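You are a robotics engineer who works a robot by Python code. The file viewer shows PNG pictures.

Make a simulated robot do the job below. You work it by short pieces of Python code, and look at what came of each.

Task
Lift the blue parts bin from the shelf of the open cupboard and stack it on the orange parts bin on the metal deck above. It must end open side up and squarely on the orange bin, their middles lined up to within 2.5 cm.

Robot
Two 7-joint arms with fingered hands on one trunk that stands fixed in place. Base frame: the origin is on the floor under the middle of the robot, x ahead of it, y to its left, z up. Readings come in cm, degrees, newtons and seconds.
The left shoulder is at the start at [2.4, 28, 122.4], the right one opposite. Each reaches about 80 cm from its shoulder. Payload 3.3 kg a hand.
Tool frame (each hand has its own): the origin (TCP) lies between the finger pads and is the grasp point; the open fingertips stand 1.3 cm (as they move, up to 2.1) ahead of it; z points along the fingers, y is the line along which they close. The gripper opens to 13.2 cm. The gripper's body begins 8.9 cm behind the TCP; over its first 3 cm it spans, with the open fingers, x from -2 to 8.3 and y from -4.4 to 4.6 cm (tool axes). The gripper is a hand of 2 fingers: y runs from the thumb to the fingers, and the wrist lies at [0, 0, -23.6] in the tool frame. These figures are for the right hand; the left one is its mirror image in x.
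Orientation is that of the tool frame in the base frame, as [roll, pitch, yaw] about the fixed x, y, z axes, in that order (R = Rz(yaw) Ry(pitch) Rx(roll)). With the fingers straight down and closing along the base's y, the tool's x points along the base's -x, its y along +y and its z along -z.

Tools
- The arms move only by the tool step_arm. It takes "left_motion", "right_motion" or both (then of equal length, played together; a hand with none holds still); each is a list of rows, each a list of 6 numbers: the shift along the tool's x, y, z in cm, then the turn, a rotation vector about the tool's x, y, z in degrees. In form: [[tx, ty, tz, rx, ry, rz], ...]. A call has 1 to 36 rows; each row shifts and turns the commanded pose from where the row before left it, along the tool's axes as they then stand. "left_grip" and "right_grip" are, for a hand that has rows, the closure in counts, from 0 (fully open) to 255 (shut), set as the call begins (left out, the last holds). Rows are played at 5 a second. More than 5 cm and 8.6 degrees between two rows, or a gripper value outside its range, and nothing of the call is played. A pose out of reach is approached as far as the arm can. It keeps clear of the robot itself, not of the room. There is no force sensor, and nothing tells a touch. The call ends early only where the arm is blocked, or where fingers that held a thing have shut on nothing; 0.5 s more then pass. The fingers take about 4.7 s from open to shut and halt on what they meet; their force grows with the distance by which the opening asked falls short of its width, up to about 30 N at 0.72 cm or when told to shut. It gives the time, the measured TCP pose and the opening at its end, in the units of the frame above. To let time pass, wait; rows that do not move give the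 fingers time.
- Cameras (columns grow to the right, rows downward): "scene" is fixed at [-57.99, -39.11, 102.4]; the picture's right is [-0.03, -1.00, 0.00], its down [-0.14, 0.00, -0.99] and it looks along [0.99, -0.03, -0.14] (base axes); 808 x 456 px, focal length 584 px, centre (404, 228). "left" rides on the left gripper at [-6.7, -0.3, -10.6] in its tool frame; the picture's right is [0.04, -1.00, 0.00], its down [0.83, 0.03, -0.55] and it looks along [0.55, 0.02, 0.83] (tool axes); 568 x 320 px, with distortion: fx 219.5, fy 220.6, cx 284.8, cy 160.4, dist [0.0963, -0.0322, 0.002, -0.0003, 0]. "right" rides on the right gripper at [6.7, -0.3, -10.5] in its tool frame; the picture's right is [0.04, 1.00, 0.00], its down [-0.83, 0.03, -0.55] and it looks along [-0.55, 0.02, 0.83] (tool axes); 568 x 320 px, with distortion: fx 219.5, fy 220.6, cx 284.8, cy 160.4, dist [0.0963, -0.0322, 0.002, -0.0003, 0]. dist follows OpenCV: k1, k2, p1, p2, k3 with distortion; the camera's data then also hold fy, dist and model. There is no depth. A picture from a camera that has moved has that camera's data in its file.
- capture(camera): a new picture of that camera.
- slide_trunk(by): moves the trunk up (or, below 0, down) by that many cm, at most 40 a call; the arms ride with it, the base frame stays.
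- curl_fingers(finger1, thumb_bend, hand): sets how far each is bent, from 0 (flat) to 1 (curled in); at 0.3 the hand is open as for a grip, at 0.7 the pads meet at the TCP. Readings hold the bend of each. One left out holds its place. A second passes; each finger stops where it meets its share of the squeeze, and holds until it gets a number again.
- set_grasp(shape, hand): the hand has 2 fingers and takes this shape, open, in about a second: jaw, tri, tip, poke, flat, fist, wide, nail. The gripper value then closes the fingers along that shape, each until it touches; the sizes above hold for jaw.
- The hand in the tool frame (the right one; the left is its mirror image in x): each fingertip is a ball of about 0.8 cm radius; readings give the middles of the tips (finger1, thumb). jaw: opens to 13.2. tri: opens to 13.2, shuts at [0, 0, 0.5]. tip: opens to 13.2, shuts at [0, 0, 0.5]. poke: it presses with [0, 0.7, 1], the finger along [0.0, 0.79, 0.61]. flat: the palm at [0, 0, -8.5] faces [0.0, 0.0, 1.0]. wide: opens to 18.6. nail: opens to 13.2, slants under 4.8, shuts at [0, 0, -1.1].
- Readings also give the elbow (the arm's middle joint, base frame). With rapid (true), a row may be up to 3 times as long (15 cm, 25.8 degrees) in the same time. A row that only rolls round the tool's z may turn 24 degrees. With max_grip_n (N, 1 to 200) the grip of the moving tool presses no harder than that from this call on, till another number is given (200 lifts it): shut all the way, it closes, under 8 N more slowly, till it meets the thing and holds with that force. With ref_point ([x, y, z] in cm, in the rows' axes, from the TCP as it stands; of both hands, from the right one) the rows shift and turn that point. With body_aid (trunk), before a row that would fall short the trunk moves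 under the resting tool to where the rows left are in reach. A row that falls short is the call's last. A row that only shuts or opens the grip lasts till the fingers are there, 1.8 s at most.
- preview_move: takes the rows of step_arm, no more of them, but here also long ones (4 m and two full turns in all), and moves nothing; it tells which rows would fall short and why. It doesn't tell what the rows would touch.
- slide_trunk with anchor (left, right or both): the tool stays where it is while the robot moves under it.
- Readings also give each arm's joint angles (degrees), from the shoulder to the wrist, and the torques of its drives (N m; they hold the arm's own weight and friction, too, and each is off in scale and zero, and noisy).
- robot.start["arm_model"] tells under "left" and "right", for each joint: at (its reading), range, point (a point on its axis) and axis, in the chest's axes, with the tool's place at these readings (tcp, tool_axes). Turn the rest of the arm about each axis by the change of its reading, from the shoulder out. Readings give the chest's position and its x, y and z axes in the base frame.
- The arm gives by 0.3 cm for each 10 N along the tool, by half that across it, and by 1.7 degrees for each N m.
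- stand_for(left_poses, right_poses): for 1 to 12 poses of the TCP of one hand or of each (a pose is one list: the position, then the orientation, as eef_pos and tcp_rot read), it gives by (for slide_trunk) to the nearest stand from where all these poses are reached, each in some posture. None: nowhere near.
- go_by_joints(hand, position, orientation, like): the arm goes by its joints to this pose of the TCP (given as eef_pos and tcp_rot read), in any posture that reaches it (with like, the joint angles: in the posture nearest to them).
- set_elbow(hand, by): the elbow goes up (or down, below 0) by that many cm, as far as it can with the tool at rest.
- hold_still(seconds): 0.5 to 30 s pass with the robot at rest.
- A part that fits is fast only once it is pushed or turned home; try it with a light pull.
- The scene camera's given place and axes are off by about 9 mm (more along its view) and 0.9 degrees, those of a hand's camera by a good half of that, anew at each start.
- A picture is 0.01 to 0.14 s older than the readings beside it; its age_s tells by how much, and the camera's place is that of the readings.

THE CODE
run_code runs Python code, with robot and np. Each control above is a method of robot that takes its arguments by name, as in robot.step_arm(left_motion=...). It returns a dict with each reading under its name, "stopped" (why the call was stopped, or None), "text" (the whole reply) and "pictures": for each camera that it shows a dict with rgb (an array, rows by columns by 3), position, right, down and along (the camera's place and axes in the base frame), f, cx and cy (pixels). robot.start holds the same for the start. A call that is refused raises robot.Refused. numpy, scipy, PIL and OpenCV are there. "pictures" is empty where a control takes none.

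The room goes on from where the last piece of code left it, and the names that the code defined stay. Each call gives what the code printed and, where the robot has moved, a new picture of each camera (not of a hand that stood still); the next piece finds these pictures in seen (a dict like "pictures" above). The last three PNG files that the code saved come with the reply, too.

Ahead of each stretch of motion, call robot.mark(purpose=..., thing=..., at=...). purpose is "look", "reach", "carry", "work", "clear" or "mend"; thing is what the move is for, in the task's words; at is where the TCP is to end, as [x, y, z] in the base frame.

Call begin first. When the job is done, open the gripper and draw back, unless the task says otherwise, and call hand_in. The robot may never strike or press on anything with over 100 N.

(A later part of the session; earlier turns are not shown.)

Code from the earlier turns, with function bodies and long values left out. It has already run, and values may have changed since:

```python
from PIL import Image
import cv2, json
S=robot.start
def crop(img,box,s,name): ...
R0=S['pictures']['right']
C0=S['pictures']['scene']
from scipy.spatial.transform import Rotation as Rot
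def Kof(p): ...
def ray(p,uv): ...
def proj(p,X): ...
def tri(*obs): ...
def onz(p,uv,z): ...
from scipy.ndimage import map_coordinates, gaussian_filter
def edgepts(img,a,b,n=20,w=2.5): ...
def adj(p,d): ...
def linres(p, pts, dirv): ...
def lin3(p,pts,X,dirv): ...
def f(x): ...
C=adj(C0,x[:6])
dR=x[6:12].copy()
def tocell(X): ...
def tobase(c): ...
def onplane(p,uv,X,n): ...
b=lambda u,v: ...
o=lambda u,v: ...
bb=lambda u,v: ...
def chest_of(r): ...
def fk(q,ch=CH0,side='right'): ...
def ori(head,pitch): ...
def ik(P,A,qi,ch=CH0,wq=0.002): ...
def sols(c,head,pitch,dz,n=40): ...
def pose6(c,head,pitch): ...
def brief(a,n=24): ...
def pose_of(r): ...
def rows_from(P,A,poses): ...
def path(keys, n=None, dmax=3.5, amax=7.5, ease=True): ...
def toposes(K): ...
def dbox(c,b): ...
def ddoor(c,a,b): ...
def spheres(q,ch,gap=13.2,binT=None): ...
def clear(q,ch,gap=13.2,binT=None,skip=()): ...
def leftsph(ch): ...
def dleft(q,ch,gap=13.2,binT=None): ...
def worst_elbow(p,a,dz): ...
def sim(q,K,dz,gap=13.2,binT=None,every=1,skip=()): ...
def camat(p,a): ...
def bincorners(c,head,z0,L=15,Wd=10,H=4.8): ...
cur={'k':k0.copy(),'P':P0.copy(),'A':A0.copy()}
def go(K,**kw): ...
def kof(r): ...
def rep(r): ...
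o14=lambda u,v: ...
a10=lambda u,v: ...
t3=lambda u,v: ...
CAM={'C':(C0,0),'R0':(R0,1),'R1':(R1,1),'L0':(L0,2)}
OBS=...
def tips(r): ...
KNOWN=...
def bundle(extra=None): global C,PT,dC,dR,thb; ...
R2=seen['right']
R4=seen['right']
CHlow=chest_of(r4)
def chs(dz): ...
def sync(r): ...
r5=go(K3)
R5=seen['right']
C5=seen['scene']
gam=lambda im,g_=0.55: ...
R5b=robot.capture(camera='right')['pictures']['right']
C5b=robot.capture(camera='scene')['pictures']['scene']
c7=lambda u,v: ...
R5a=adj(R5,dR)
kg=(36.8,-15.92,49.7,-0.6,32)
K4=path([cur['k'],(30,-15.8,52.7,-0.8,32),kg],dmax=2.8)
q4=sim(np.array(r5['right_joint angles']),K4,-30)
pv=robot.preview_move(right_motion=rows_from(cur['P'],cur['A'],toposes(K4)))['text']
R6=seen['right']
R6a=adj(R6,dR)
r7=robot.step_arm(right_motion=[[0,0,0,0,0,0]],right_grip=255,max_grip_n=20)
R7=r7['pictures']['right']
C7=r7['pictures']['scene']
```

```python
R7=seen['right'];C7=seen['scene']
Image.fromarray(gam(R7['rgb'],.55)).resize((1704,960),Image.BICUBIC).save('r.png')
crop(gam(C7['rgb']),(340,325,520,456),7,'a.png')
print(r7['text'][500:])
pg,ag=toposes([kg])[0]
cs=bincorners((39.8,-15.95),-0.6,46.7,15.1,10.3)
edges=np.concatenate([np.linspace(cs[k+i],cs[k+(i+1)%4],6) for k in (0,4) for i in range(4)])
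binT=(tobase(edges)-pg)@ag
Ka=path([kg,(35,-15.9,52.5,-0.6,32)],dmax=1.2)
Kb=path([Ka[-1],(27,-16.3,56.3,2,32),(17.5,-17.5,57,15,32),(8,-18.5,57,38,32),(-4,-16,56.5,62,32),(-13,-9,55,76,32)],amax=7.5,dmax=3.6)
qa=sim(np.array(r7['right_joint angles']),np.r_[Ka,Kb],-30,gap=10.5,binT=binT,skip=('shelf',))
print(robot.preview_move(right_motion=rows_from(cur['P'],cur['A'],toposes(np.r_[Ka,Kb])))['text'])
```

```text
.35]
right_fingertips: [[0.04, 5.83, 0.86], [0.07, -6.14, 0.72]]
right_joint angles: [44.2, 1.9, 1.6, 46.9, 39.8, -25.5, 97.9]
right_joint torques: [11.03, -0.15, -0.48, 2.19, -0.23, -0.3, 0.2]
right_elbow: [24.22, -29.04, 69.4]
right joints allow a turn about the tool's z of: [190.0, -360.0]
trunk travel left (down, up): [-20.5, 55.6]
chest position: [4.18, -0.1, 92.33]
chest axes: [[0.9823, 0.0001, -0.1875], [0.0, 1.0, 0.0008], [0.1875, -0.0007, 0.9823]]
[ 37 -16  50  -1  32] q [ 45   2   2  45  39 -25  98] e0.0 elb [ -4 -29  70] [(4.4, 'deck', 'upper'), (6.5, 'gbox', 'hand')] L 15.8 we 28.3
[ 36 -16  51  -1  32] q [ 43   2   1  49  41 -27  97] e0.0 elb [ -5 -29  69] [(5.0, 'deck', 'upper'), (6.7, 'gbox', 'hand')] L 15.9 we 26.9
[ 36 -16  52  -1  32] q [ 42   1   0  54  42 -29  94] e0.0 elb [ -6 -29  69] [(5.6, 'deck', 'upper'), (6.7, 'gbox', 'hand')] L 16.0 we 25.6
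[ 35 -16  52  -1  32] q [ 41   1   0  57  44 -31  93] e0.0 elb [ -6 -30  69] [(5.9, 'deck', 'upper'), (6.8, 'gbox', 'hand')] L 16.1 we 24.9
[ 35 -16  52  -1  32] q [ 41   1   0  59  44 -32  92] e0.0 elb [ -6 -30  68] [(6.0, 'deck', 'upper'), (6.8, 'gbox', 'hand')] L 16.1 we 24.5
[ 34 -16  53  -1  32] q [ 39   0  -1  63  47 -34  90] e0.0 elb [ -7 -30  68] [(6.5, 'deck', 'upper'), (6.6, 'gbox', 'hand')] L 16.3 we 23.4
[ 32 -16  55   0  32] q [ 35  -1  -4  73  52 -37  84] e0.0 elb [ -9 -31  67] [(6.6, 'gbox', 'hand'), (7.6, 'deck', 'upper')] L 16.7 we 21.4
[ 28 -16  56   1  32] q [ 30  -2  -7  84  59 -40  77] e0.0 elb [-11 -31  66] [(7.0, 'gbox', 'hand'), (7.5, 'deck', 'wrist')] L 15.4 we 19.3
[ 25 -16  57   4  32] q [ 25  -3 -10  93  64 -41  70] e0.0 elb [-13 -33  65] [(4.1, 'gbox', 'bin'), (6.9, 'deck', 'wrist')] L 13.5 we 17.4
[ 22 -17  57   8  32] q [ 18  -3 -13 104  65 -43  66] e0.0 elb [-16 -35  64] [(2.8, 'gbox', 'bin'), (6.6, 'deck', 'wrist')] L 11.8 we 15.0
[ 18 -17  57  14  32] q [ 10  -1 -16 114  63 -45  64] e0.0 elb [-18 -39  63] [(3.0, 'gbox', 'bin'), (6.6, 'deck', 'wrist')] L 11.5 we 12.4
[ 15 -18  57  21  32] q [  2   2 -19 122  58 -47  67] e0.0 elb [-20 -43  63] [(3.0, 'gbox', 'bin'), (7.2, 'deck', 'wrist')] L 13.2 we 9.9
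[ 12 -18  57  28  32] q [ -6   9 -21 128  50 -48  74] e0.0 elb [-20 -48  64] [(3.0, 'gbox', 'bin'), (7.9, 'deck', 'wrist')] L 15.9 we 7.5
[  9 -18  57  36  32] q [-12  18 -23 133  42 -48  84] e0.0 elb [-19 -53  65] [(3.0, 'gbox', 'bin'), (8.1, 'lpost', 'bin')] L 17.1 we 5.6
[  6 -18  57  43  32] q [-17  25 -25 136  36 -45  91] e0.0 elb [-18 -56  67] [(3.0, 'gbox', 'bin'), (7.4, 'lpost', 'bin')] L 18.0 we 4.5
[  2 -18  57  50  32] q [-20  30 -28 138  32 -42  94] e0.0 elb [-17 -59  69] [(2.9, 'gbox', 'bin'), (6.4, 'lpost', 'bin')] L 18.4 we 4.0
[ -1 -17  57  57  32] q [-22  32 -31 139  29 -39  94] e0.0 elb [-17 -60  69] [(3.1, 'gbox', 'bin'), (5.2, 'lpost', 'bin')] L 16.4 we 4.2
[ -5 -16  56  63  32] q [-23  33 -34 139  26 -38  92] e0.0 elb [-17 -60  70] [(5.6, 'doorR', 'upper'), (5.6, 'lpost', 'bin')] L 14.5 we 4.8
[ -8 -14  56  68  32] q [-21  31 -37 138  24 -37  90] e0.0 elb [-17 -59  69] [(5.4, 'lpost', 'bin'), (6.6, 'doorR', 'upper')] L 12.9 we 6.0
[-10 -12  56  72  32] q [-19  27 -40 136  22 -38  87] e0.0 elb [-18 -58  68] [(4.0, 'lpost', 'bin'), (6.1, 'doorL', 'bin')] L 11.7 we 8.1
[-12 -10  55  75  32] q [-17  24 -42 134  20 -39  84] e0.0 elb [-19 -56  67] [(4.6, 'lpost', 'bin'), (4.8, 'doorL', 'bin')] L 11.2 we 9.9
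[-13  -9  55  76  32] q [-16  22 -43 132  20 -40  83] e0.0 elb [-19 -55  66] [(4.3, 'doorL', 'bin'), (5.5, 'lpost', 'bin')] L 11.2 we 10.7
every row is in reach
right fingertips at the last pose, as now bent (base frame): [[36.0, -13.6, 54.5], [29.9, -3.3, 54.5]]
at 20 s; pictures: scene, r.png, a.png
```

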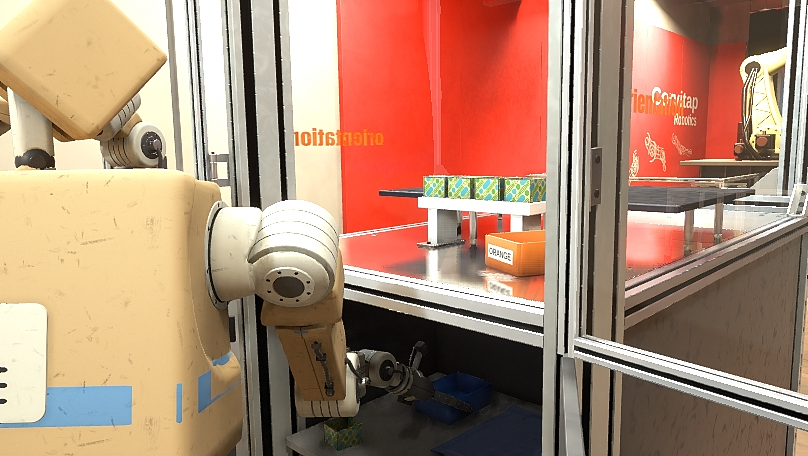

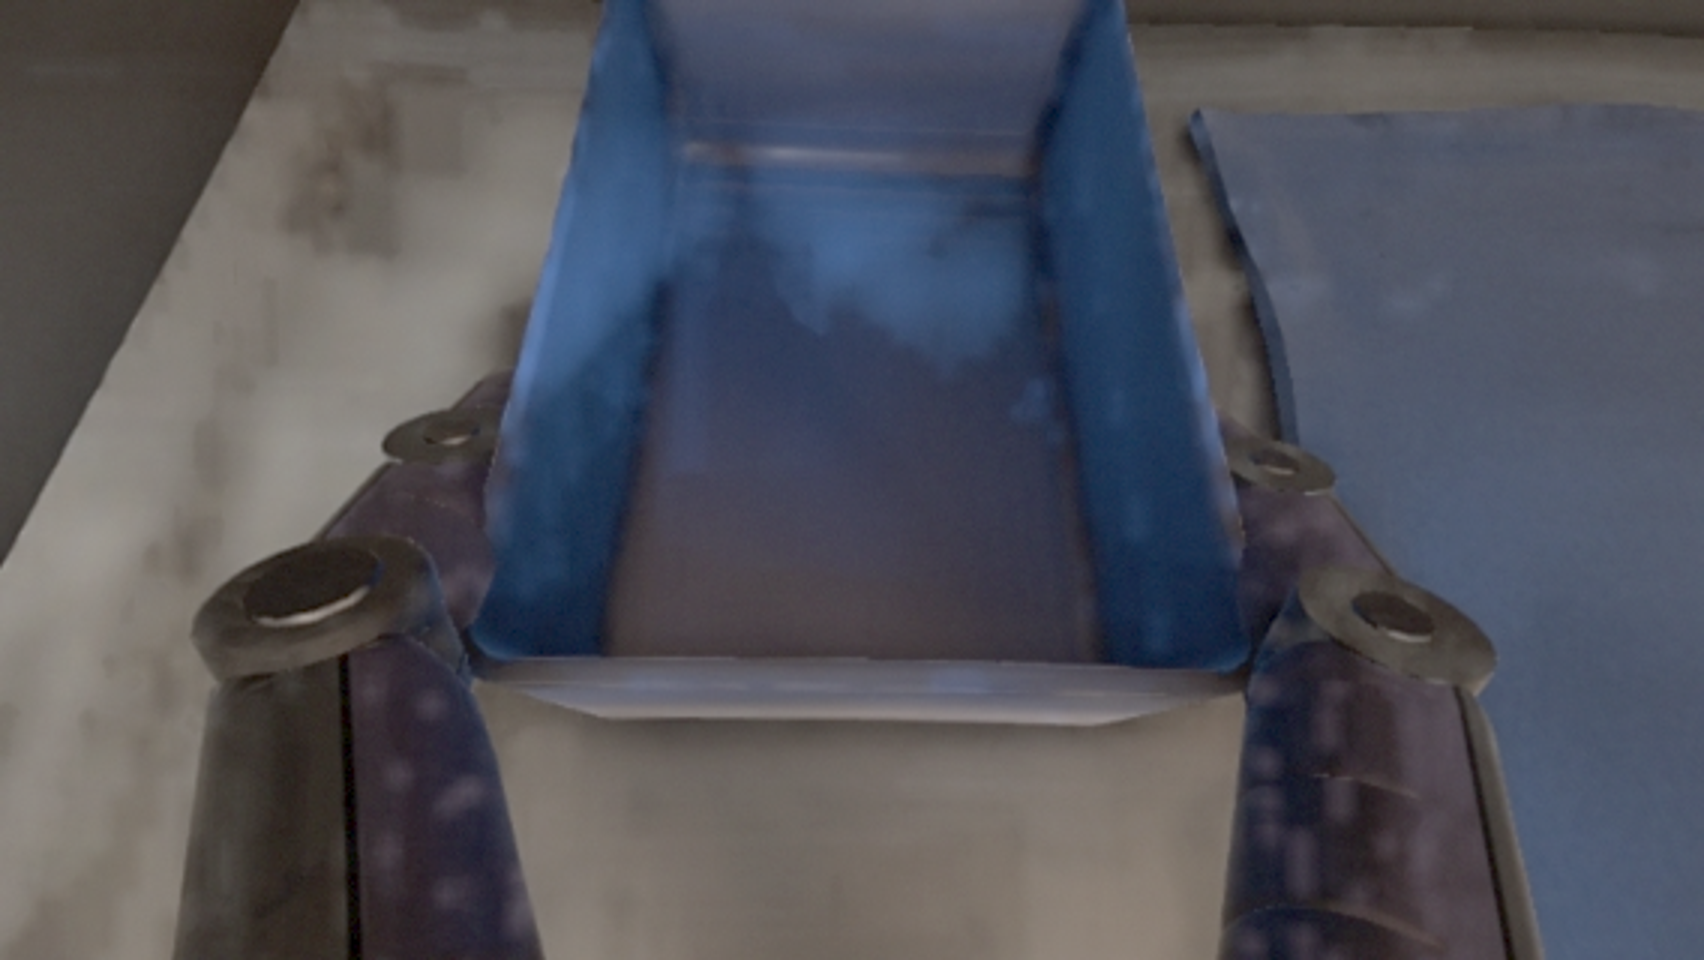

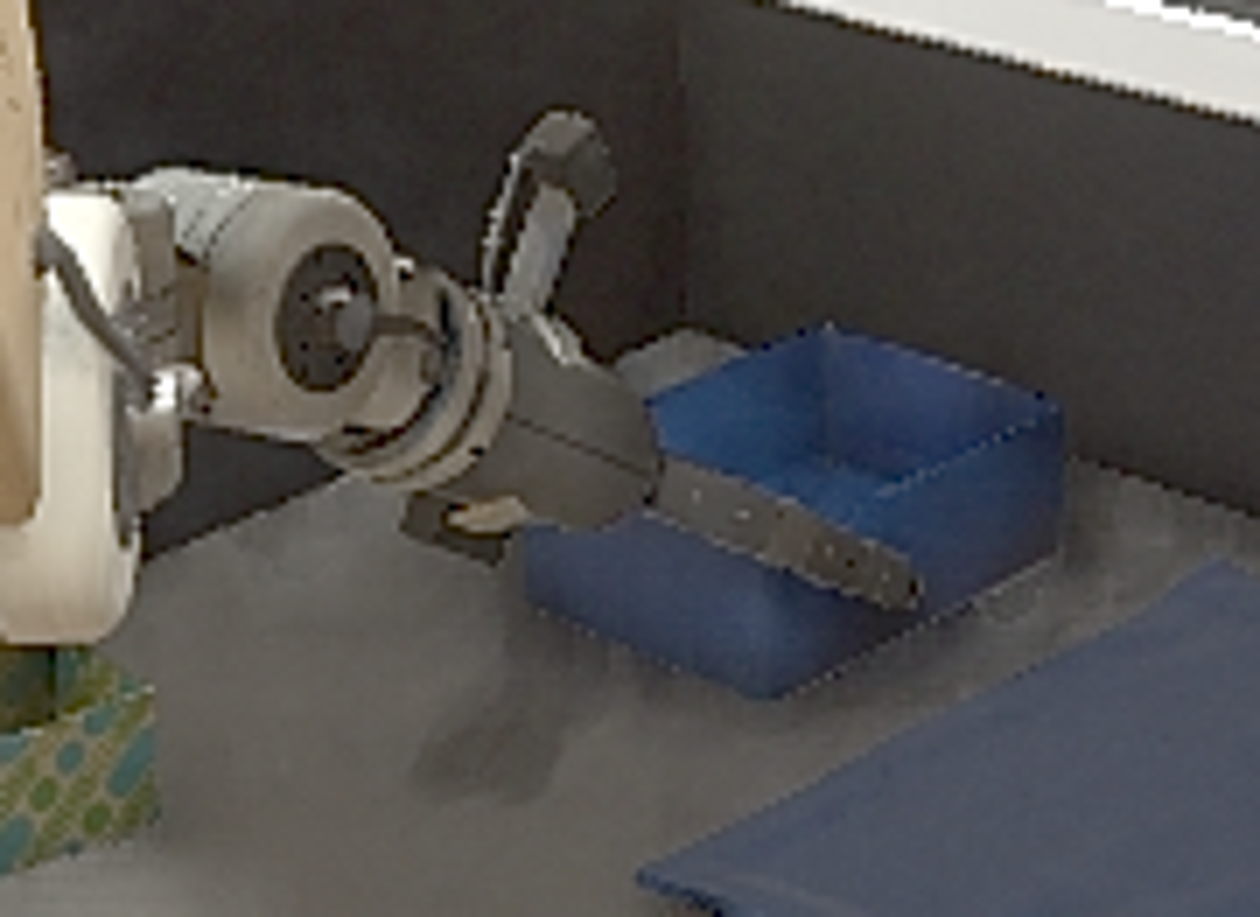

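```python
robot.mark(purpose='carry',thing='blue parts bin',at=[float(v) for v in tobase([19.5,-47.1,92.7])])
Ka=np.array([(36.7,-15.92,50.4,-.6,32),(36.2,-15.95,51.7,-.6,32),(35,-16,53.2,-.6,32),(33.2,-16.1,54.6,-.3,32),(31.5,-16.2,55.4,0,32)])
r8=go(Ka);print(r8['right_bend'])
```

```text
t 21.2 stopped None
tcp cell [ 31.54 -16.28  55.03  -0.09  32.3   -0.37] gap 11.66 elbow [ -8.36 -31.13  66.42]
q [33.7, 0.4, -6.0, 77.0, 55.2, -40.3, 82.8] tau [12.89, 0.14, -0.55, 4.22, -0.21, 0.86, 0.05] tips [[-0.04, 5.85, 0.89], [-0.01, -6.22, 0.81]]
chest [4.23, -0.15, 92.31] [0.1881, -0.0013, 0.9821] [-20.5, 55.6] left [-21.1   -6.62  80.77]
[0.39, 0.35]
at 21 s; pictures: scene, right
```

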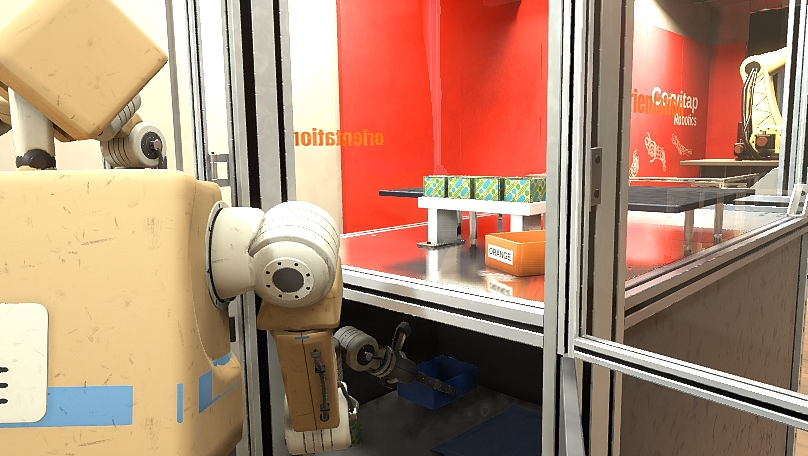

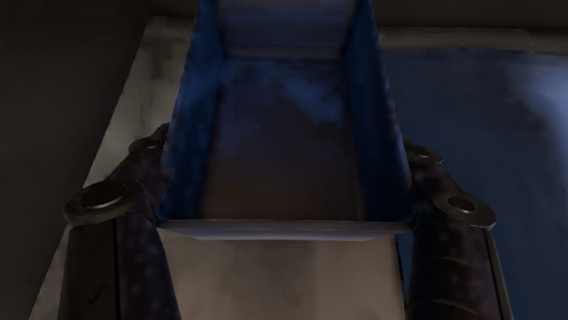

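```python
R8=seen['right'];C8=seen['scene']
Kb=path([cur['k'],(25.5,-16.5,57.2,4,32),(17.5,-17.3,57.2,15,32),(8,-17.8,57,37,32),(-4,-15.5,56.5,60,32),(-14,-8,55,75,32)],amax=7.5,dmax=3.6)
qa=sim(np.array(r8['right_joint angles']),Kb,-30,gap=11,binT=binT,skip=('shelf',))
pv=robot.preview_move(right_motion=rows_from(cur['P'],cur['A'],toposes(Kb)))['text'];print(pv)
def minclear(q,K,ch,**kw):
    m=99
    for p,a in toposes(K):
        q,e=ik(p,a,q,ch,wq=0.01);m=min(m,clear(q,ch,**kw)[0][0])
    return m
if pv.startswith('every') and minclear(np.array(r8['right_joint angles']),Kb,CHlow,gap=11,binT=binT)>2.5: r9=go(Kb)
```

```text
[ 30 -16  56   0  32] q [ 33   0  -7  79  57 -41  81] e0.0 elb [ -9 -31  66] [(7.3, 'gbox', 'hand'), (7.6, 'deck', 'wrist')] L 16.4 we 20.1
[ 28 -16  57   2  32] q [ 29  -1  -9  87  62 -43  75] e0.0 elb [-11 -32  66] [(6.7, 'deck', 'wrist'), (6.8, 'gbox', 'bin')] L 15.1 we 18.6
[ 24 -17  57   5  32] q [ 24  -1 -12  97  66 -44  69] e0.0 elb [-13 -34  64] [(4.0, 'gbox', 'bin'), (6.3, 'deck', 'wrist')] L 13.1 we 16.7
[ 21 -17  57  10  32] q [ 17  -1 -15 106  66 -45  66] e0.0 elb [-15 -36  64] [(3.2, 'gbox', 'bin'), (6.3, 'deck', 'wrist')] L 11.6 we 14.4
[ 17 -17  57  15  32] q [  9   1 -18 115  65 -46  64] e0.0 elb [-17 -39  63] [(3.2, 'gbox', 'bin'), (6.4, 'deck', 'wrist')] L 11.4 we 12.2
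[ 14 -18  57  22  32] q [  2   5 -21 123  60 -47  67] e0.0 elb [-19 -44  63] [(3.2, 'gbox', 'bin'), (7.2, 'deck', 'wrist')] L 13.1 we 9.8
[ 11 -18  57  30  32] q [ -5  11 -24 129  52 -48  74] e0.0 elb [-19 -48  64] [(3.1, 'gbox', 'bin'), (8.0, 'deck', 'wrist')] L 15.5 we 7.7
[  8 -18  57  37  32] q [-11  19 -26 133  46 -47  82] e0.0 elb [-18 -53  65] [(3.0, 'gbox', 'bin'), (7.3, 'lpost', 'bin')] L 16.5 we 6.1
[  5 -18  57  44  32] q [-16  25 -29 136  41 -45  87] e0.0 elb [-17 -56  67] [(2.9, 'gbox', 'bin'), (6.5, 'lpost', 'bin')] L 17.3 we 5.1
[  1 -17  57  51  32] q [-19  29 -32 138  37 -42  89] e0.0 elb [-17 -58  68] [(2.8, 'gbox', 'bin'), (5.5, 'lpost', 'bin')] L 17.3 we 4.8
[ -2 -16  57  57  32] q [-20  30 -35 139  34 -40  89] e0.0 elb [-17 -59  69] [(3.7, 'gbox', 'bin'), (4.5, 'lpost', 'bin')] L 15.4 we 5.1
[ -6 -15  56  63  32] q [-21  30 -38 139  32 -38  87] e0.0 elb [-17 -59  69] [(5.3, 'lpost', 'bin'), (7.0, 'doorL', 'bin')] L 13.6 we 5.9
[ -9 -13  56  68  32] q [-19  28 -42 137  29 -38  84] e0.0 elb [-18 -58  68] [(4.8, 'lpost', 'bin'), (6.9, 'doorL', 'bin')] L 12.1 we 7.4
[-11 -11  56  72  32] q [-17  24 -44 135  28 -39  81] e0.0 elb [-19 -56  67] [(3.9, 'lpost', 'bin'), (5.6, 'doorL', 'bin')] L 11.2 we 9.5
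[-13  -9  55  74  32] q [-15  21 -46 132  27 -39  79] e0.0 elb [-20 -55  66] [(4.4, 'doorL', 'bin'), (5.3, 'lpost', 'bin')] L 10.9 we 11.4
[-14  -8  55  75  32] q [-14  19 -47 131  26 -40  78] e0.0 elb [-20 -54  66] [(4.0, 'doorL', 'bin'), (6.3, 'lpost', 'bin')] L 10.9 we 12.3
every row is in reach
right fingertips at the last pose, as now bent (base frame): [[36.0, -12.2, 54.4], [29.9, -1.8, 54.5]]
t 24.9 stopped None
tcp cell [-13.92  -8.09  54.94  74.72  32.3   -0.  ] gap 11.72 elbow [-20.67 -53.56  65.94]
q [-15.3, 17.9, -47.4, 131.6, 27.5, -39.5, 75.5] tau [-0.41, -1.3, -0.73, 4.88, -0.34, 0.83, 0.08] tips [[-0.04, 5.85, 0.89], [-0.01, -6.22, 0.81]]
chest [4.15, -0.08, 92.27] [0.1863, -0.001, 0.9825] [-20.5, 55.6] left [-21.16  -6.74  80.76]
at 25 s; pictures: scene, right
```

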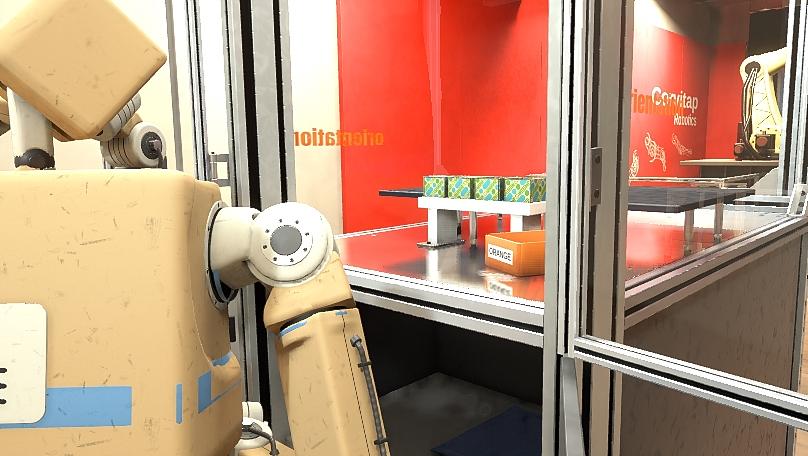

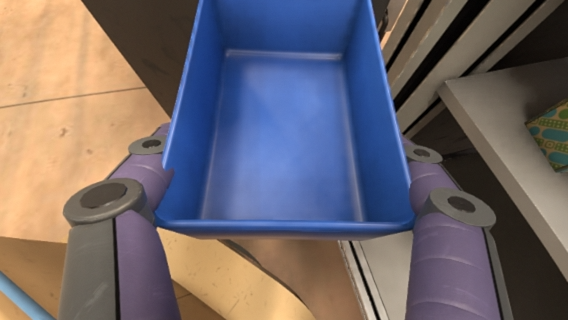

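```python
R9=seen['right'];R0a=adj(R0,dR)
print('glass door L',[tocell(onz(R0a,t3(*uv),85)) for uv in ((1155,385),(1195,355),(1700,790))],[tocell(onz(C,uv,82)) for uv in ((215,262),(203,262),(114,245))])
def chmix(dz):
    t=np.clip(-dz/30,-0.15,1);ang=1.2+9.5*t
    return np.array([0.65+3.45*t,-0.1,122.2+dz]),Rot.from_euler('y',ang,degrees=True).as_matrix()
q=np.array(r9['right_joint angles'])
for dz in range(-30,11,5):
    p,a=toposes([cur['k']+[0,0,dz+30,0,0]])[0]
    q,e=ik(p,a,q,chmix(dz),wq=.01);print(dz,q.round(0),tocell(fk(q,chmix(dz))[2][3]),clear(q,chmix(dz),11,binT))
def chs(dz): return chmix(dz)
qL=np.array(S['left_joint angles'])
K5=path([(-14,-8,95,75,32),(-2,-18,96,56,32),(7,-31,96.5,20,32),(12,-42,96,-15,32),(15.5,-45.3,95,-26.4,32)],amax=7.5,dmax=3.6)
q5=sim(q,K5,10,11,binT)
```

```text
glass door L [array([-3.34,  3.81, 85.  ]), array([-4.85,  3.72, 85.  ]), array([-12.1 ,  43.33,  85.  ])] [array([-0.2 , 11.18, 82.  ]), array([-1.74, 13.06, 82.  ]), array([-5.04, 50.37, 82.  ])]
-30 [-15.  18. -47. 131.  27. -40.  77.] [-20.49 -53.73  65.58] [(4.0, 'doorL', 'bin'), (6.3, 'lpost', 'bin')]
-25 [-15.  19. -47. 131.  26. -40.  78.] [-20.32 -53.74  70.4 ] [(4.0, 'doorL', 'bin'), (6.3, 'lpost', 'bin')]
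-20 [-15.  19. -47. 130.  26. -41.  80.] [-20.14 -53.75  75.24] [(4.0, 'doorL', 'bin'), (6.3, 'lpost', 'bin')]
-15 [-15.  19. -47. 130.  25. -42.  81.] [-19.96 -53.76  80.1 ] [(4.0, 'doorL', 'bin'), (6.3, 'lpost', 'bin')]
-10 [-15.  19. -47. 129.  25. -42.  82.] [-19.77 -53.78  84.99] [(4.0, 'doorL', 'bin'), (4.7, 'gdoorL', 'bin')]
-5 [-15.  20. -47. 128.  24. -43.  84.] [-19.58 -53.8   89.89] [(2.2, 'gdoorL', 'bin'), (4.0, 'doorL', 'bin')]
0 [-15.  20. -47. 128.  24. -43.  85.] [-19.39 -53.81  94.81] [(2.2, 'gdoorL', 'bin'), (4.1, 'doorL', 'bin')]
5 [-16.  20. -47. 127.  23. -44.  87.] [-19.22 -53.83  99.76] [(2.2, 'gdoorL', 'bin'), (6.3, 'lpost', 'bin')]
10 [-15.  20. -47. 127.  23. -44.  87.] [-19.22 -53.84 104.76] [(2.2, 'gdoorL', 'bin'), (6.3, 'lpost', 'bin')]
[-13  -9  95  74  32] q [-16  22 -46 128  23 -44  89] e0.0 elb [-19 -54 105] [(2.6, 'gdoorL', 'bin'), (5.2, 'lpost', 'bin')] L 11.5 we 11.5
[-11 -10  95  72  32] q [-17  25 -44 129  22 -44  92] e0.0 elb [-18 -56 106] [(3.2, 'lpost', 'bin'), (3.5, 'gdoorL', 'bin')] L 11.8 we 9.9
[ -8 -12  96  68  32] q [-18  29 -42 131  23 -43  95] e0.0 elb [-17 -57 107] [(3.9, 'lpost', 'bin'), (4.4, 'gdoorL', 'bin')] L 12.9 we 7.8
[ -6 -14  96  64  32] q [-21  32 -39 133  26 -42  97] e0.0 elb [-16 -59 107] [(4.9, 'lpost', 'bin'), (5.7, 'gdoorL', 'bin')] L 14.4 we 6.1
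[ -3 -17  96  59  32] q [-24  34 -36 134  29 -42  98] e0.0 elb [-16 -60 108] [(5.4, 'gdoorR', 'upper'), (5.5, 'lpost', 'bin')] L 16.2 we 4.5
[ -1 -19  96  53  32] q [-27  34 -33 135  33 -41  98] e0.0 elb [-17 -61 109] [(5.7, 'gdoorR', 'upper'), (7.9, 'lpost', 'bin')] L 18.2 we 3.4
[  1 -22  96  46  32] q [-30  32 -30 136  39 -41  95] e0.0 elb [-18 -62 109] [(7.1, 'gdoorR', 'upper'), (8.2, 'deck', 'bin')] L 20.3 we 2.6
[  3 -25  96  39  32] q [-32  29 -28 137  44 -41  91] e0.0 elb [-20 -62 109] [(8.3, 'deck', 'bin'), (9.0, 'gdoorR', 'upper')] L 21.9 we 2.1
[  5 -27  96  32  32] q [-33  24 -25 137  50 -41  87] e0.0 elb [-22 -61 108] [(8.4, 'deck', 'bin'), (9.8, 'stand', 'bin')] L 22.3 we 1.7
[  6 -30  96  24  32] q [-33  20 -23 137  55 -40  83] e0.0 elb [-24 -60 108] [(8.3, 'stand', 'bin'), (8.5, 'deck', 'bin')] L 22.5 we 1.6
[  7 -32  96  17  32] q [-32  15 -20 137  60 -40  79] e0.0 elb [-25 -58 107] [(7.1, 'stand', 'bin'), (8.5, 'deck', 'bin')] L 22.6 we 1.7
[  8 -34  96  10  32] q [-30  11 -18 136  65 -39  75] e0.0 elb [-26 -56 106] [(6.4, 'stand', 'bin'), (8.5, 'deck', 'bin')] L 22.5 we 1.6
[  9 -37  96   3  32] q [-28   6 -15 135  69 -38  71] e0.0 elb [-27 -54 105] [(6.1, 'stand', 'bin'), (8.4, 'deck', 'bin')] L 21.3 we 1.6
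[ 10 -39  96  -4  32] q [-25   3 -12 133  74 -37  68] e0.0 elb [-27 -52 105] [(5.1, 'stand', 'bin'), (8.3, 'deck', 'bin')] L 20.0 we 1.5
[ 11 -41  96 -11  32] q [-21   0  -8 131  78 -36  65] e0.0 elb [-27 -49 104] [(3.5, 'stand', 'bin'), (8.1, 'deck', 'bin')] L 19.0 we 1.4
[ 13 -43  96 -19  32] q [-16   0  -4 127  82 -36  64] e0.0 elb [-25 -47 103] [(1.7, 'stand', 'bin'), (7.8, 'deck', 'bin')] L 18.5 we 1.2
[ 15 -45  95 -24  32] q [-11   0   0 121  83 -37  66] e0.0 elb [-23 -46 103] [(0.9, 'stand', 'bin'), (7.3, 'deck', 'bin')] L 19.0 we 1.1
[ 16 -45  95 -26  32] q [ -9   1   1 118  84 -37  67] e0.0 elb [-22 -45 103] [(1.8, 'stand', 'bin'), (6.9, 'rpost', 'bin')] L 19.4 we 1.2
at 25 s; pictures: none, as the robot has not moved
```

```python
r10=robot.slide_trunk(by=40);rep(r10);sync(r10)
```

```text
t 30.1 stopped None
tcp cell [-13.92  -7.9   94.93  74.86  31.8    0.16] gap 11.79 elbow [-24.54 -53.74 104.86]
q [-23.4, 11.8, -36.6, 127.3, 13.2, -42.1, 80.9] tau [0.59, -1.58, -0.56, 4.14, -0.35, 0.86, 0.13] tips [[-0.04, 5.85, 0.89], [-0.07, -6.11, 0.8]]
chest [0.37, -0.07, 132.31] [0.0064, -0.0009, 1.0] [-60.5, 15.6] left [-21.06  -6.76 120.72]
at 30 s; pictures: scene, right, left
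```

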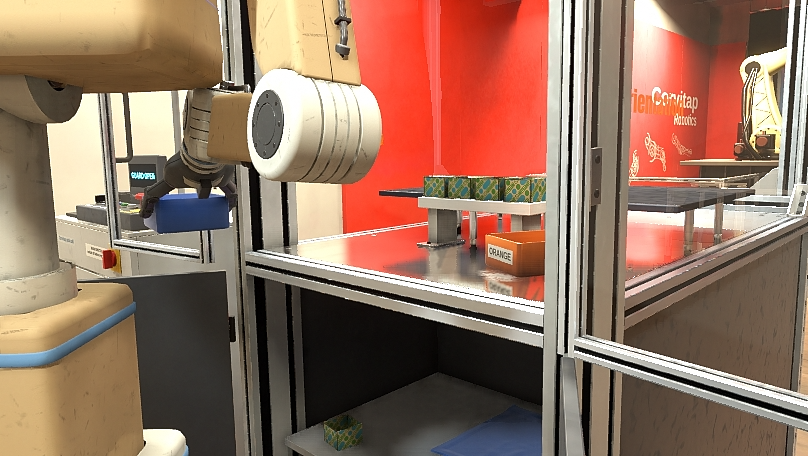

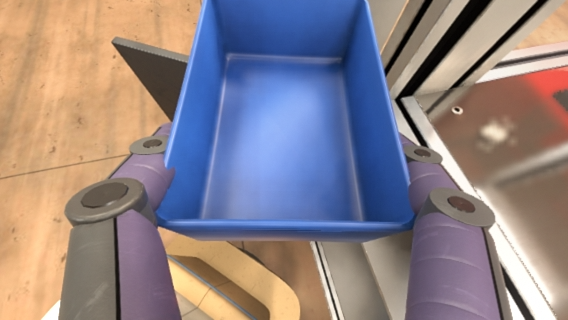

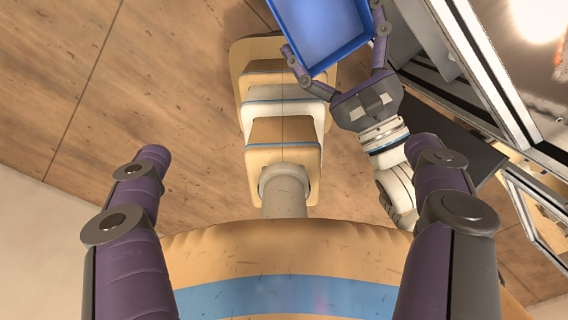

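```python
R10=seen['right'];C10=seen['scene'];L10=seen['left']
p10,a10_=pose_of(r10)
p7,a7=pose_of(r7)
cornT=(tobase(bincorners((39.8,-15.95),-0.6,46.72,15.1,10.3,4.8))-p7)@a7
def draw(pic,cam,X,box,s,name,g_=1,col=(255,255,0),extra=()):
    im=np.array(Image.fromarray(gam(pic['rgb'],g_)).crop(box).resize(((box[2]-box[0])*s,(box[3]-box[1])*s),Image.BICUBIC))
    for XX,cc in [(X,col)]+list(extra):
      for i,j in [(0,1),(1,2),(2,3),(3,0),(4,5),(5,6),(6,7),(7,4),(0,4),(1,5),(2,6),(3,7)]:
        uv=(proj(cam,np.linspace(XX[i],XX[j],20))-box[:2])*s
        cv2.polylines(im,[uv.round().astype(np.int32)],False,cc,1,cv2.LINE_AA)
    Image.fromarray(im).save(name)
draw(R10,adj(R10,dR),p10+cornT@a10_.T,(110,0,470,260),4,'a.png')
draw(C10,C,p10+cornT@a10_.T,(125,165,255,250),11,'b.png')
a_=np.concatenate([C0['rgb'][215:305,470:560],C10['rgb'][215:305,470:560]],1);Image.fromarray(a_).resize((1620,810),Image.BICUBIC).save('c.png')
```

```text
at 30 s; pictures: a.png, b.png, c.png
```

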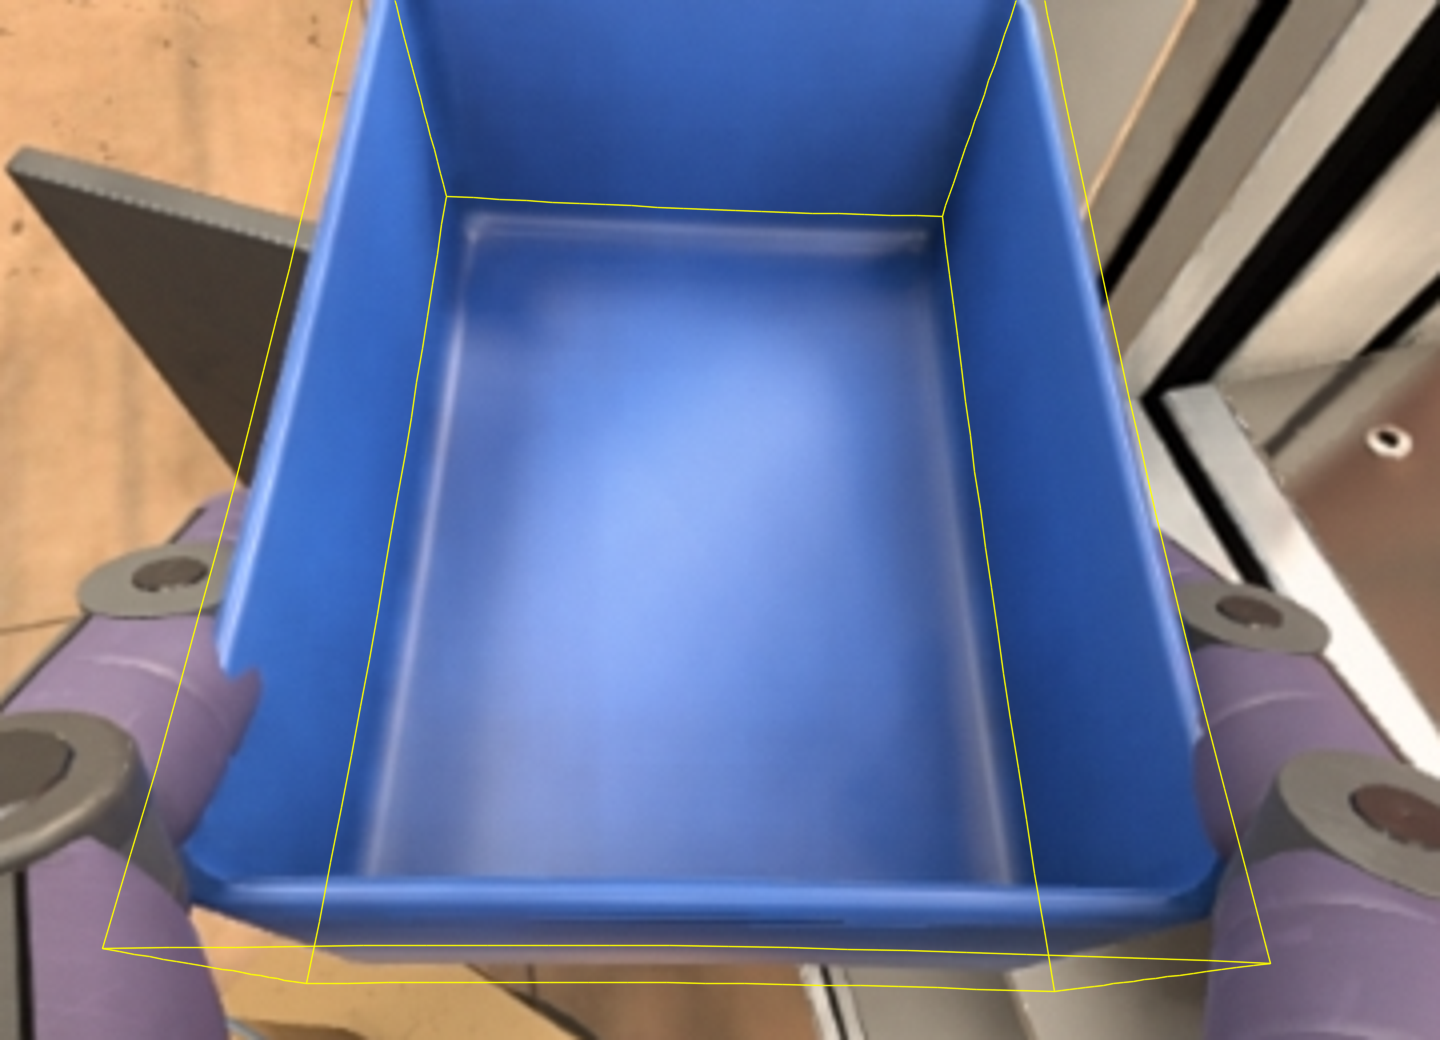

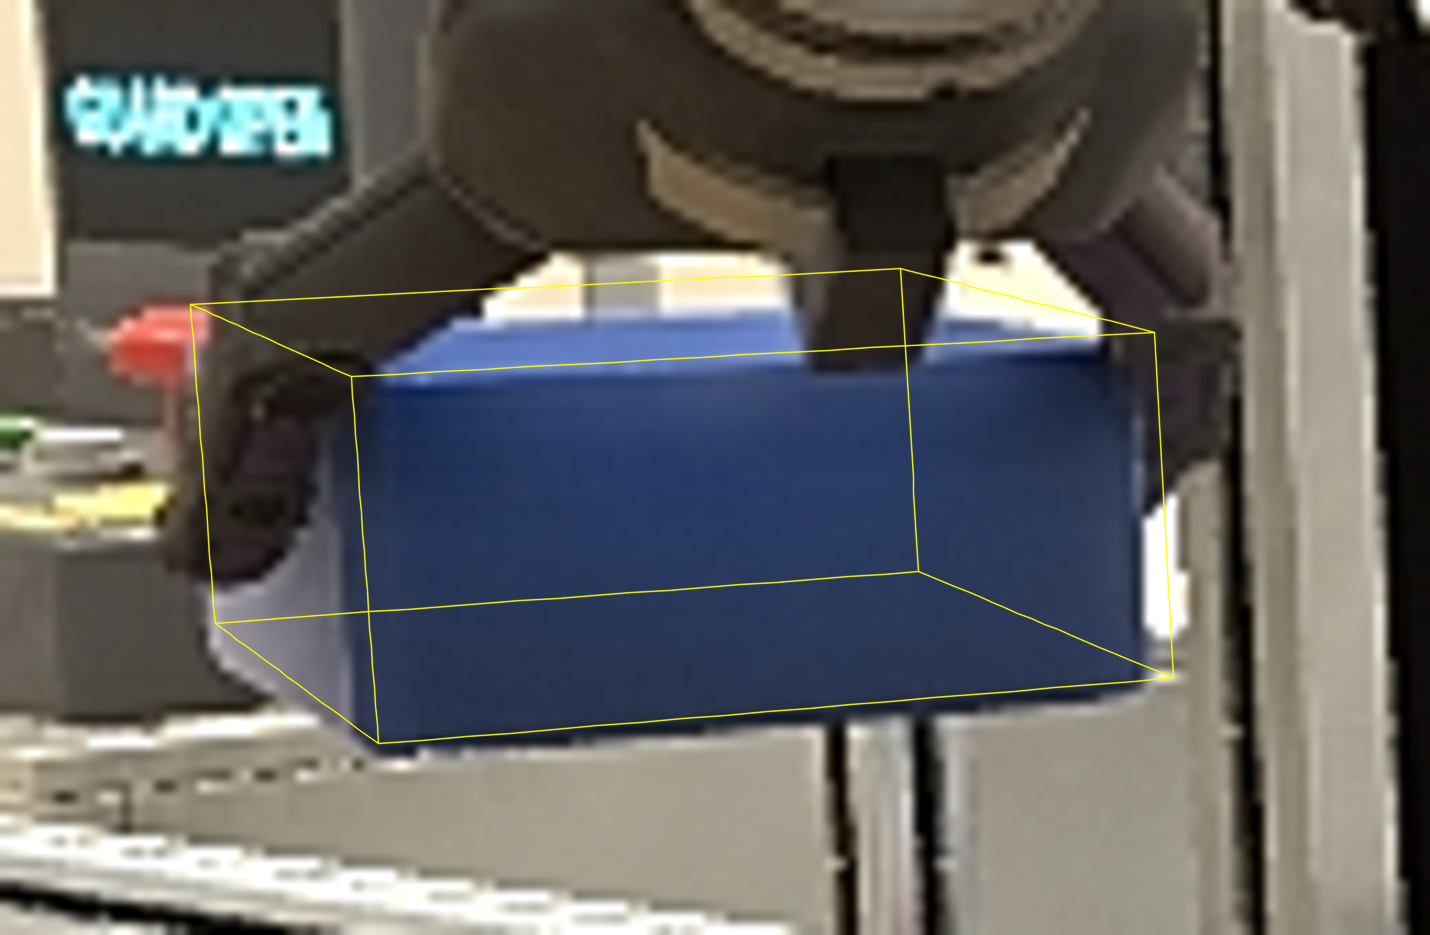

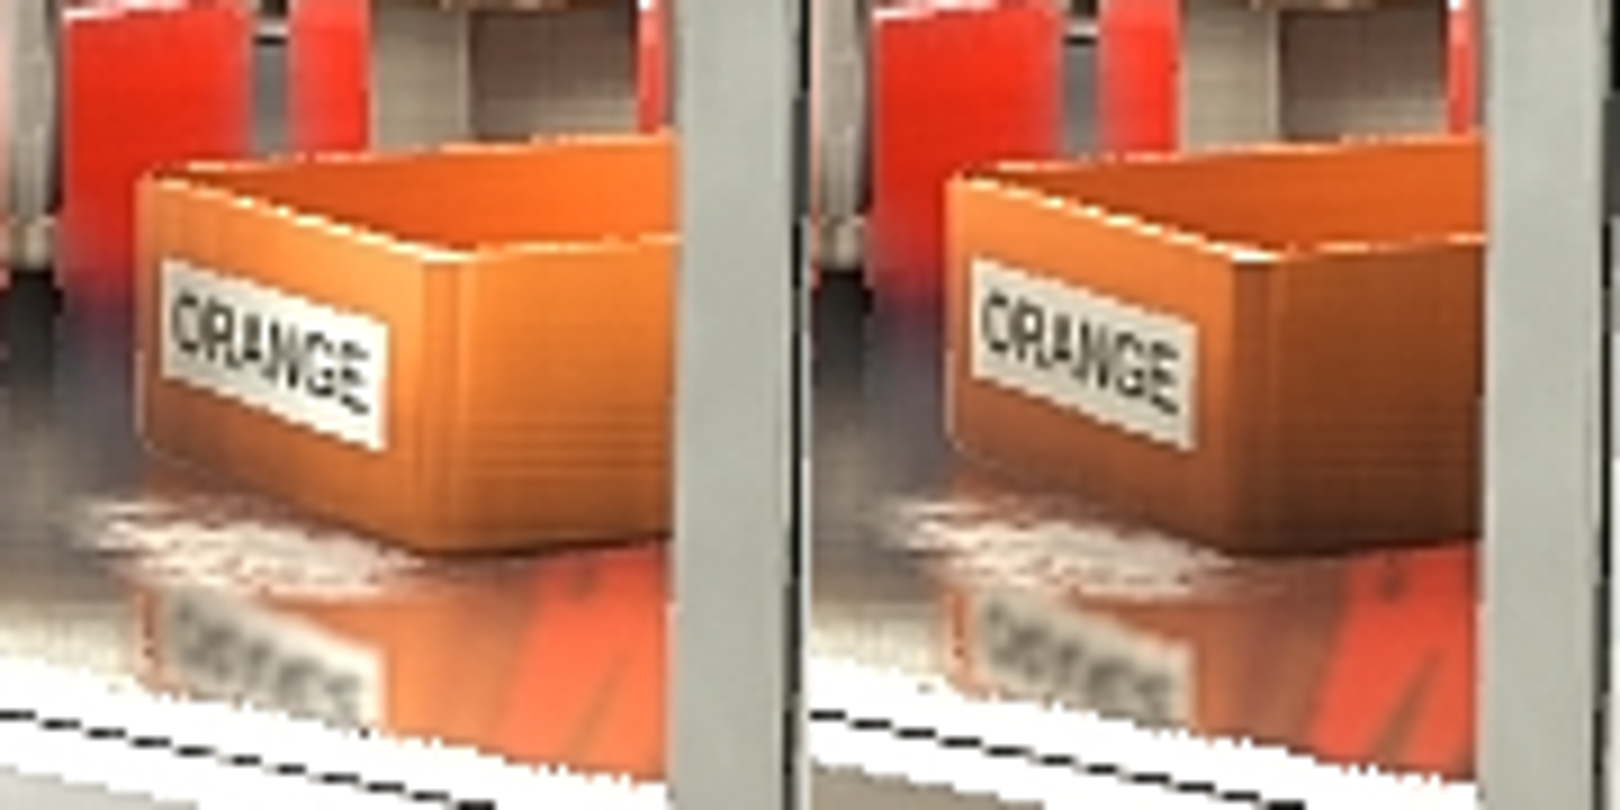

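```python
CHhi=chest_of(r10);qL=np.array(r10['left_joint angles'])
def chs(dz): return CHhi
kv=(8.5,-33,95.5,17,31)
K5=path([cur['k'],(-2,-18.5,95.5,54,31.5),kv],amax=7.5,dmax=3.6)
K6=path([kv,(11.3,-42.5,95.3,-5,31),(13.3,-46.6,95,-15,31),(16.5,-47.3,94.6,-22,31),(19.4,-47.1,93.9,-26.4,31)],amax=6.5,dmax=3)
q5=sim(np.array(r10['right_joint angles']),np.r_[K5,K6],10,11,binT)
print(robot.preview_move(right_motion=rows_from(cur['P'],cur['A'],toposes(np.r_[K5,K6,[(19.4,-47.1,92.7,-26.4,31),(15,-44.9,96,-26.4,31),(10,-42.4,100,-26.4,31)]])))['text'],len(K5),len(K6))
for k in [kv,(10,-37,95.5,8,31)]:
    print(proj(camat(*toposes([k])[0]),tobase(bincorners((22.2,-48.4),-26.4,85)[4:])).round())
```

```text
[-13  -9  95  74  32] q [-23  14 -35 128  12 -42  84] e0.0 elb [-24 -54 105] [(2.5, 'gdoorL', 'bin'), (5.1, 'lpost', 'bin')] L 10.8 we 11.6
[-11 -10  95  71  32] q [-24  16 -33 129  12 -42  87] e0.0 elb [-23 -55 106] [(3.2, 'lpost', 'bin'), (3.5, 'gdoorL', 'bin')] L 11.3 we 10.0
[ -8 -12  95  67  32] q [-26  19 -30 131  13 -41  90] e0.0 elb [-23 -57 106] [(4.0, 'lpost', 'bin'), (4.5, 'gdoorL', 'bin')] L 12.4 we 8.1
[ -6 -15  95  62  32] q [-29  21 -27 132  15 -40  92] e0.0 elb [-22 -58 107] [(5.1, 'lpost', 'bin'), (5.9, 'gdoorL', 'bin')] L 14.0 we 6.3
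[ -3 -17  95  57  32] q [-31  22 -24 133  18 -39  93] e0.0 elb [-23 -59 108] [(5.7, 'lpost', 'bin'), (7.5, 'deck', 'bin')] L 15.9 we 5.0
[ -1 -20  96  52  31] q [-34  22 -21 134  21 -38  94] e0.0 elb [-23 -60 108] [(7.5, 'deck', 'bin'), (8.0, 'lpost', 'bin')] L 18.0 we 3.7
[  1 -22  96  46  31] q [-36  21 -18 135  24 -37  94] e0.0 elb [-24 -61 109] [(7.5, 'deck', 'bin'), (10.9, 'lpost', 'bin')] L 20.2 we 2.9
[  3 -25  96  39  31] q [-37  19 -15 135  28 -37  93] e0.0 elb [-25 -61 109] [(7.4, 'deck', 'bin'), (11.6, 'stand', 'bin')] L 22.5 we 2.1
[  5 -28  96  32  31] q [-38  16 -13 135  32 -37  92] e0.0 elb [-26 -60 109] [(7.4, 'deck', 'bin'), (9.4, 'stand', 'bin')] L 23.4 we 1.6
[  7 -30  96  25  31] q [-38  13 -10 134  37 -37  90] e0.0 elb [-28 -59 108] [(7.4, 'deck', 'bin'), (7.6, 'stand', 'bin')] L 23.8 we 1.6
[  8 -32  96  19  31] q [-37  10  -9 134  40 -37  88] e0.0 elb [-28 -58 108] [(6.5, 'stand', 'bin'), (7.4, 'deck', 'bin')] L 24.1 we 1.1
[  8 -33  96  17  31] q [-36   9  -8 134  42 -37  87] e0.0 elb [-29 -58 108] [(6.1, 'stand', 'bin'), (7.4, 'deck', 'bin')] L 24.2 we 0.9
[  9 -34  95  15  31] q [-37   8  -7 134  43 -37  86] e0.0 elb [-29 -57 108] [(5.9, 'stand', 'bin'), (7.4, 'deck', 'bin')] L 24.4 we 1.0
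[  9 -36  95  10  31] q [-36   6  -6 134  46 -37  85] e0.0 elb [-30 -56 107] [(5.7, 'stand', 'bin'), (7.4, 'deck', 'bin')] L 24.9 we 0.7
[ 10 -39  95   3  31] q [-35   3  -3 133  50 -37  84] e0.0 elb [-30 -55 107] [(5.3, 'stand', 'bin'), (7.3, 'deck', 'bin')] L 25.2 we 0.7
[ 11 -42  95  -3  31] q [-33   1   0 132  54 -37  82] e0.0 elb [-30 -54 106] [(4.3, 'stand', 'bin'), (7.2, 'deck', 'bin')] L 24.8 we 0.5
[ 12 -44  95  -9  31] q [-30   0   3 130  57 -38  82] e0.0 elb [-30 -53 106] [(2.9, 'stand', 'bin'), (7.1, 'deck', 'bin')] L 24.8 we -0.0
[ 13 -47  95 -15  31] q [-26   0   7 127  61 -39  79] e0.0 elb [-28 -51 105] [(1.7, 'stand', 'bin'), (6.9, 'deck', 'bin')] L 24.4 we -0.1
[ 16 -47  95 -21  31] q [-16  -1  10 121  66 -40  76] e0.0 elb [-25 -48 104] [(2.2, 'stand', 'bin'), (5.5, 'rpost', 'bin')] L 23.3 we 0.1
[ 18 -47  94 -25  31] q [ -9   0  11 114  68 -39  75] e0.0 elb [-22 -46 103] [(1.9, 'stand', 'bin'), (5.1, 'rpost', 'bin')] L 23.0 we 0.7
[ 19 -47  94 -26  31] q [ -7   0  12 111  69 -39  75] e0.0 elb [-21 -45 103] [(1.3, 'stand', 'bin'), (5.1, 'rpost', 'bin')] L 23.1 we 0.7
right hand would fall short: row 24 (row 24: the arm would meet the robot's body; short by 4.2 cm and 0.0 degrees; the last pose is in reach with the trunk moved by 10.0 cm; with body_aid the robot looks for a place from which the rows are in reach)
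right fingertips at the last pose, as now bent (base frame): [[19.6, -51.4, 99.5], [30.9, -47.5, 99.5]] 12 9
[[396. 124.]
 [513. 203.]
 [574.  94.]
 [474.  42.]]
[[336. 118.]
 [446. 179.]
 [497.  67.]
 [403.  29.]]
at 30 s; pictures: scene
```

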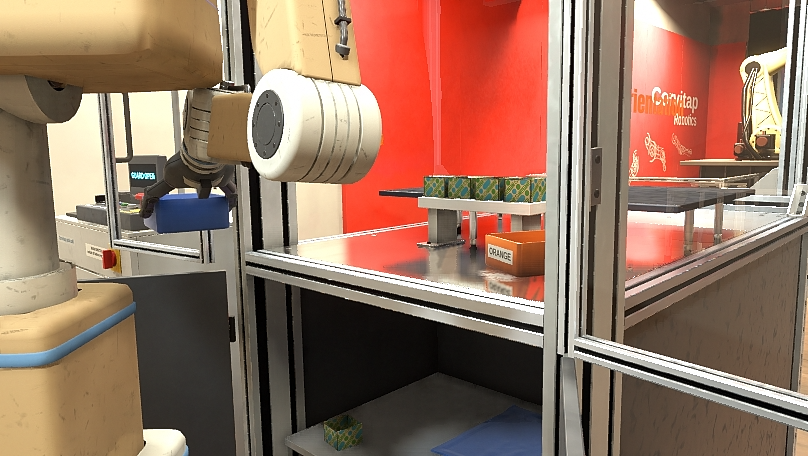

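```python
kv=(9,-34.5,95.5,14,31)
K5=path([cur['k'],(-2.3,-18.7,95.5,54,31.5),kv],amax=7.5,dmax=3.6)
pv=robot.preview_move(right_motion=rows_from(cur['P'],cur['A'],toposes(K5)))['text'];print(pv)
if pv.startswith('every'): r11=go(K5)
```

```text
every row is in reach
right fingertips at the last pose, as now bent (base frame): [[27.4, -47.9, 95.0], [33.5, -37.7, 95.0]]
t 33.6 stopped None
tcp cell [  8.96 -34.41  95.45  14.16  31.5   -0.21] gap 11.8 elbow [-29.03 -57.19 107.94]
q [-37.2, 7.4, -6.3, 134.5, 42.3, -37.5, 86.9] tau [0.13, 0.92, 0.44, 4.72, -0.08, 0.88, 0.03] tips [[0.0, 5.86, 0.93], [-0.07, -6.11, 0.8]]
chest [0.19, -0.15, 132.28] [0.0062, -0.0014, 1.0] [-60.5, 15.6] left [-21.05  -6.77 120.76]
at 34 s; pictures: scene, right
```

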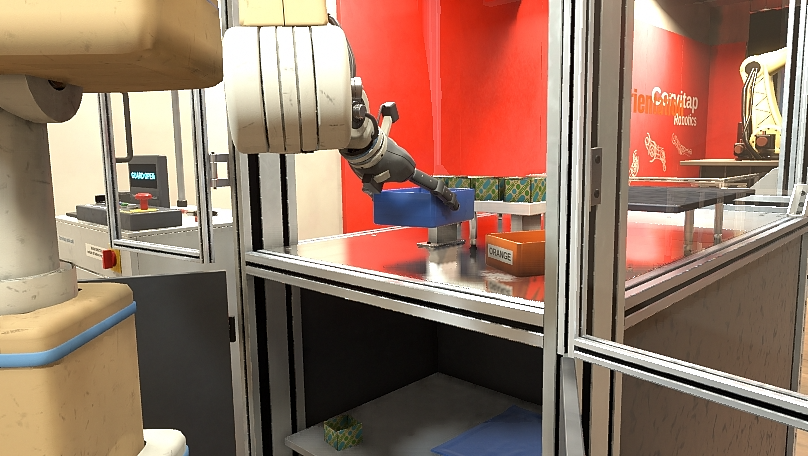

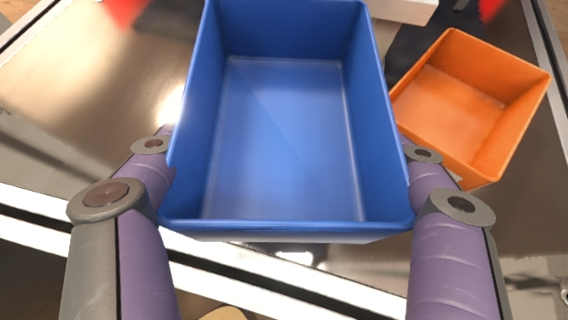

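```python
R11=seen['right'];C11=seen['scene'];p11,a11=pose_of(r11)
OC=tobase(bincorners((22.2,-48.4),-26.4,84.95,15.1,10.3))
draw(R11,adj(R11,dR),OC,(350,0,568,210),6,'a.png',col=(0,255,255))
draw(C11,C,p11+cornT@a11.T,(360,170,560,290),8,'b.png',extra=[(OC,(0,255,255))])
crop(R11['rgb'],(110,0,470,260),4,'c.png')
```

```text
at 34 s; pictures: a.png, b.png, c.png
```

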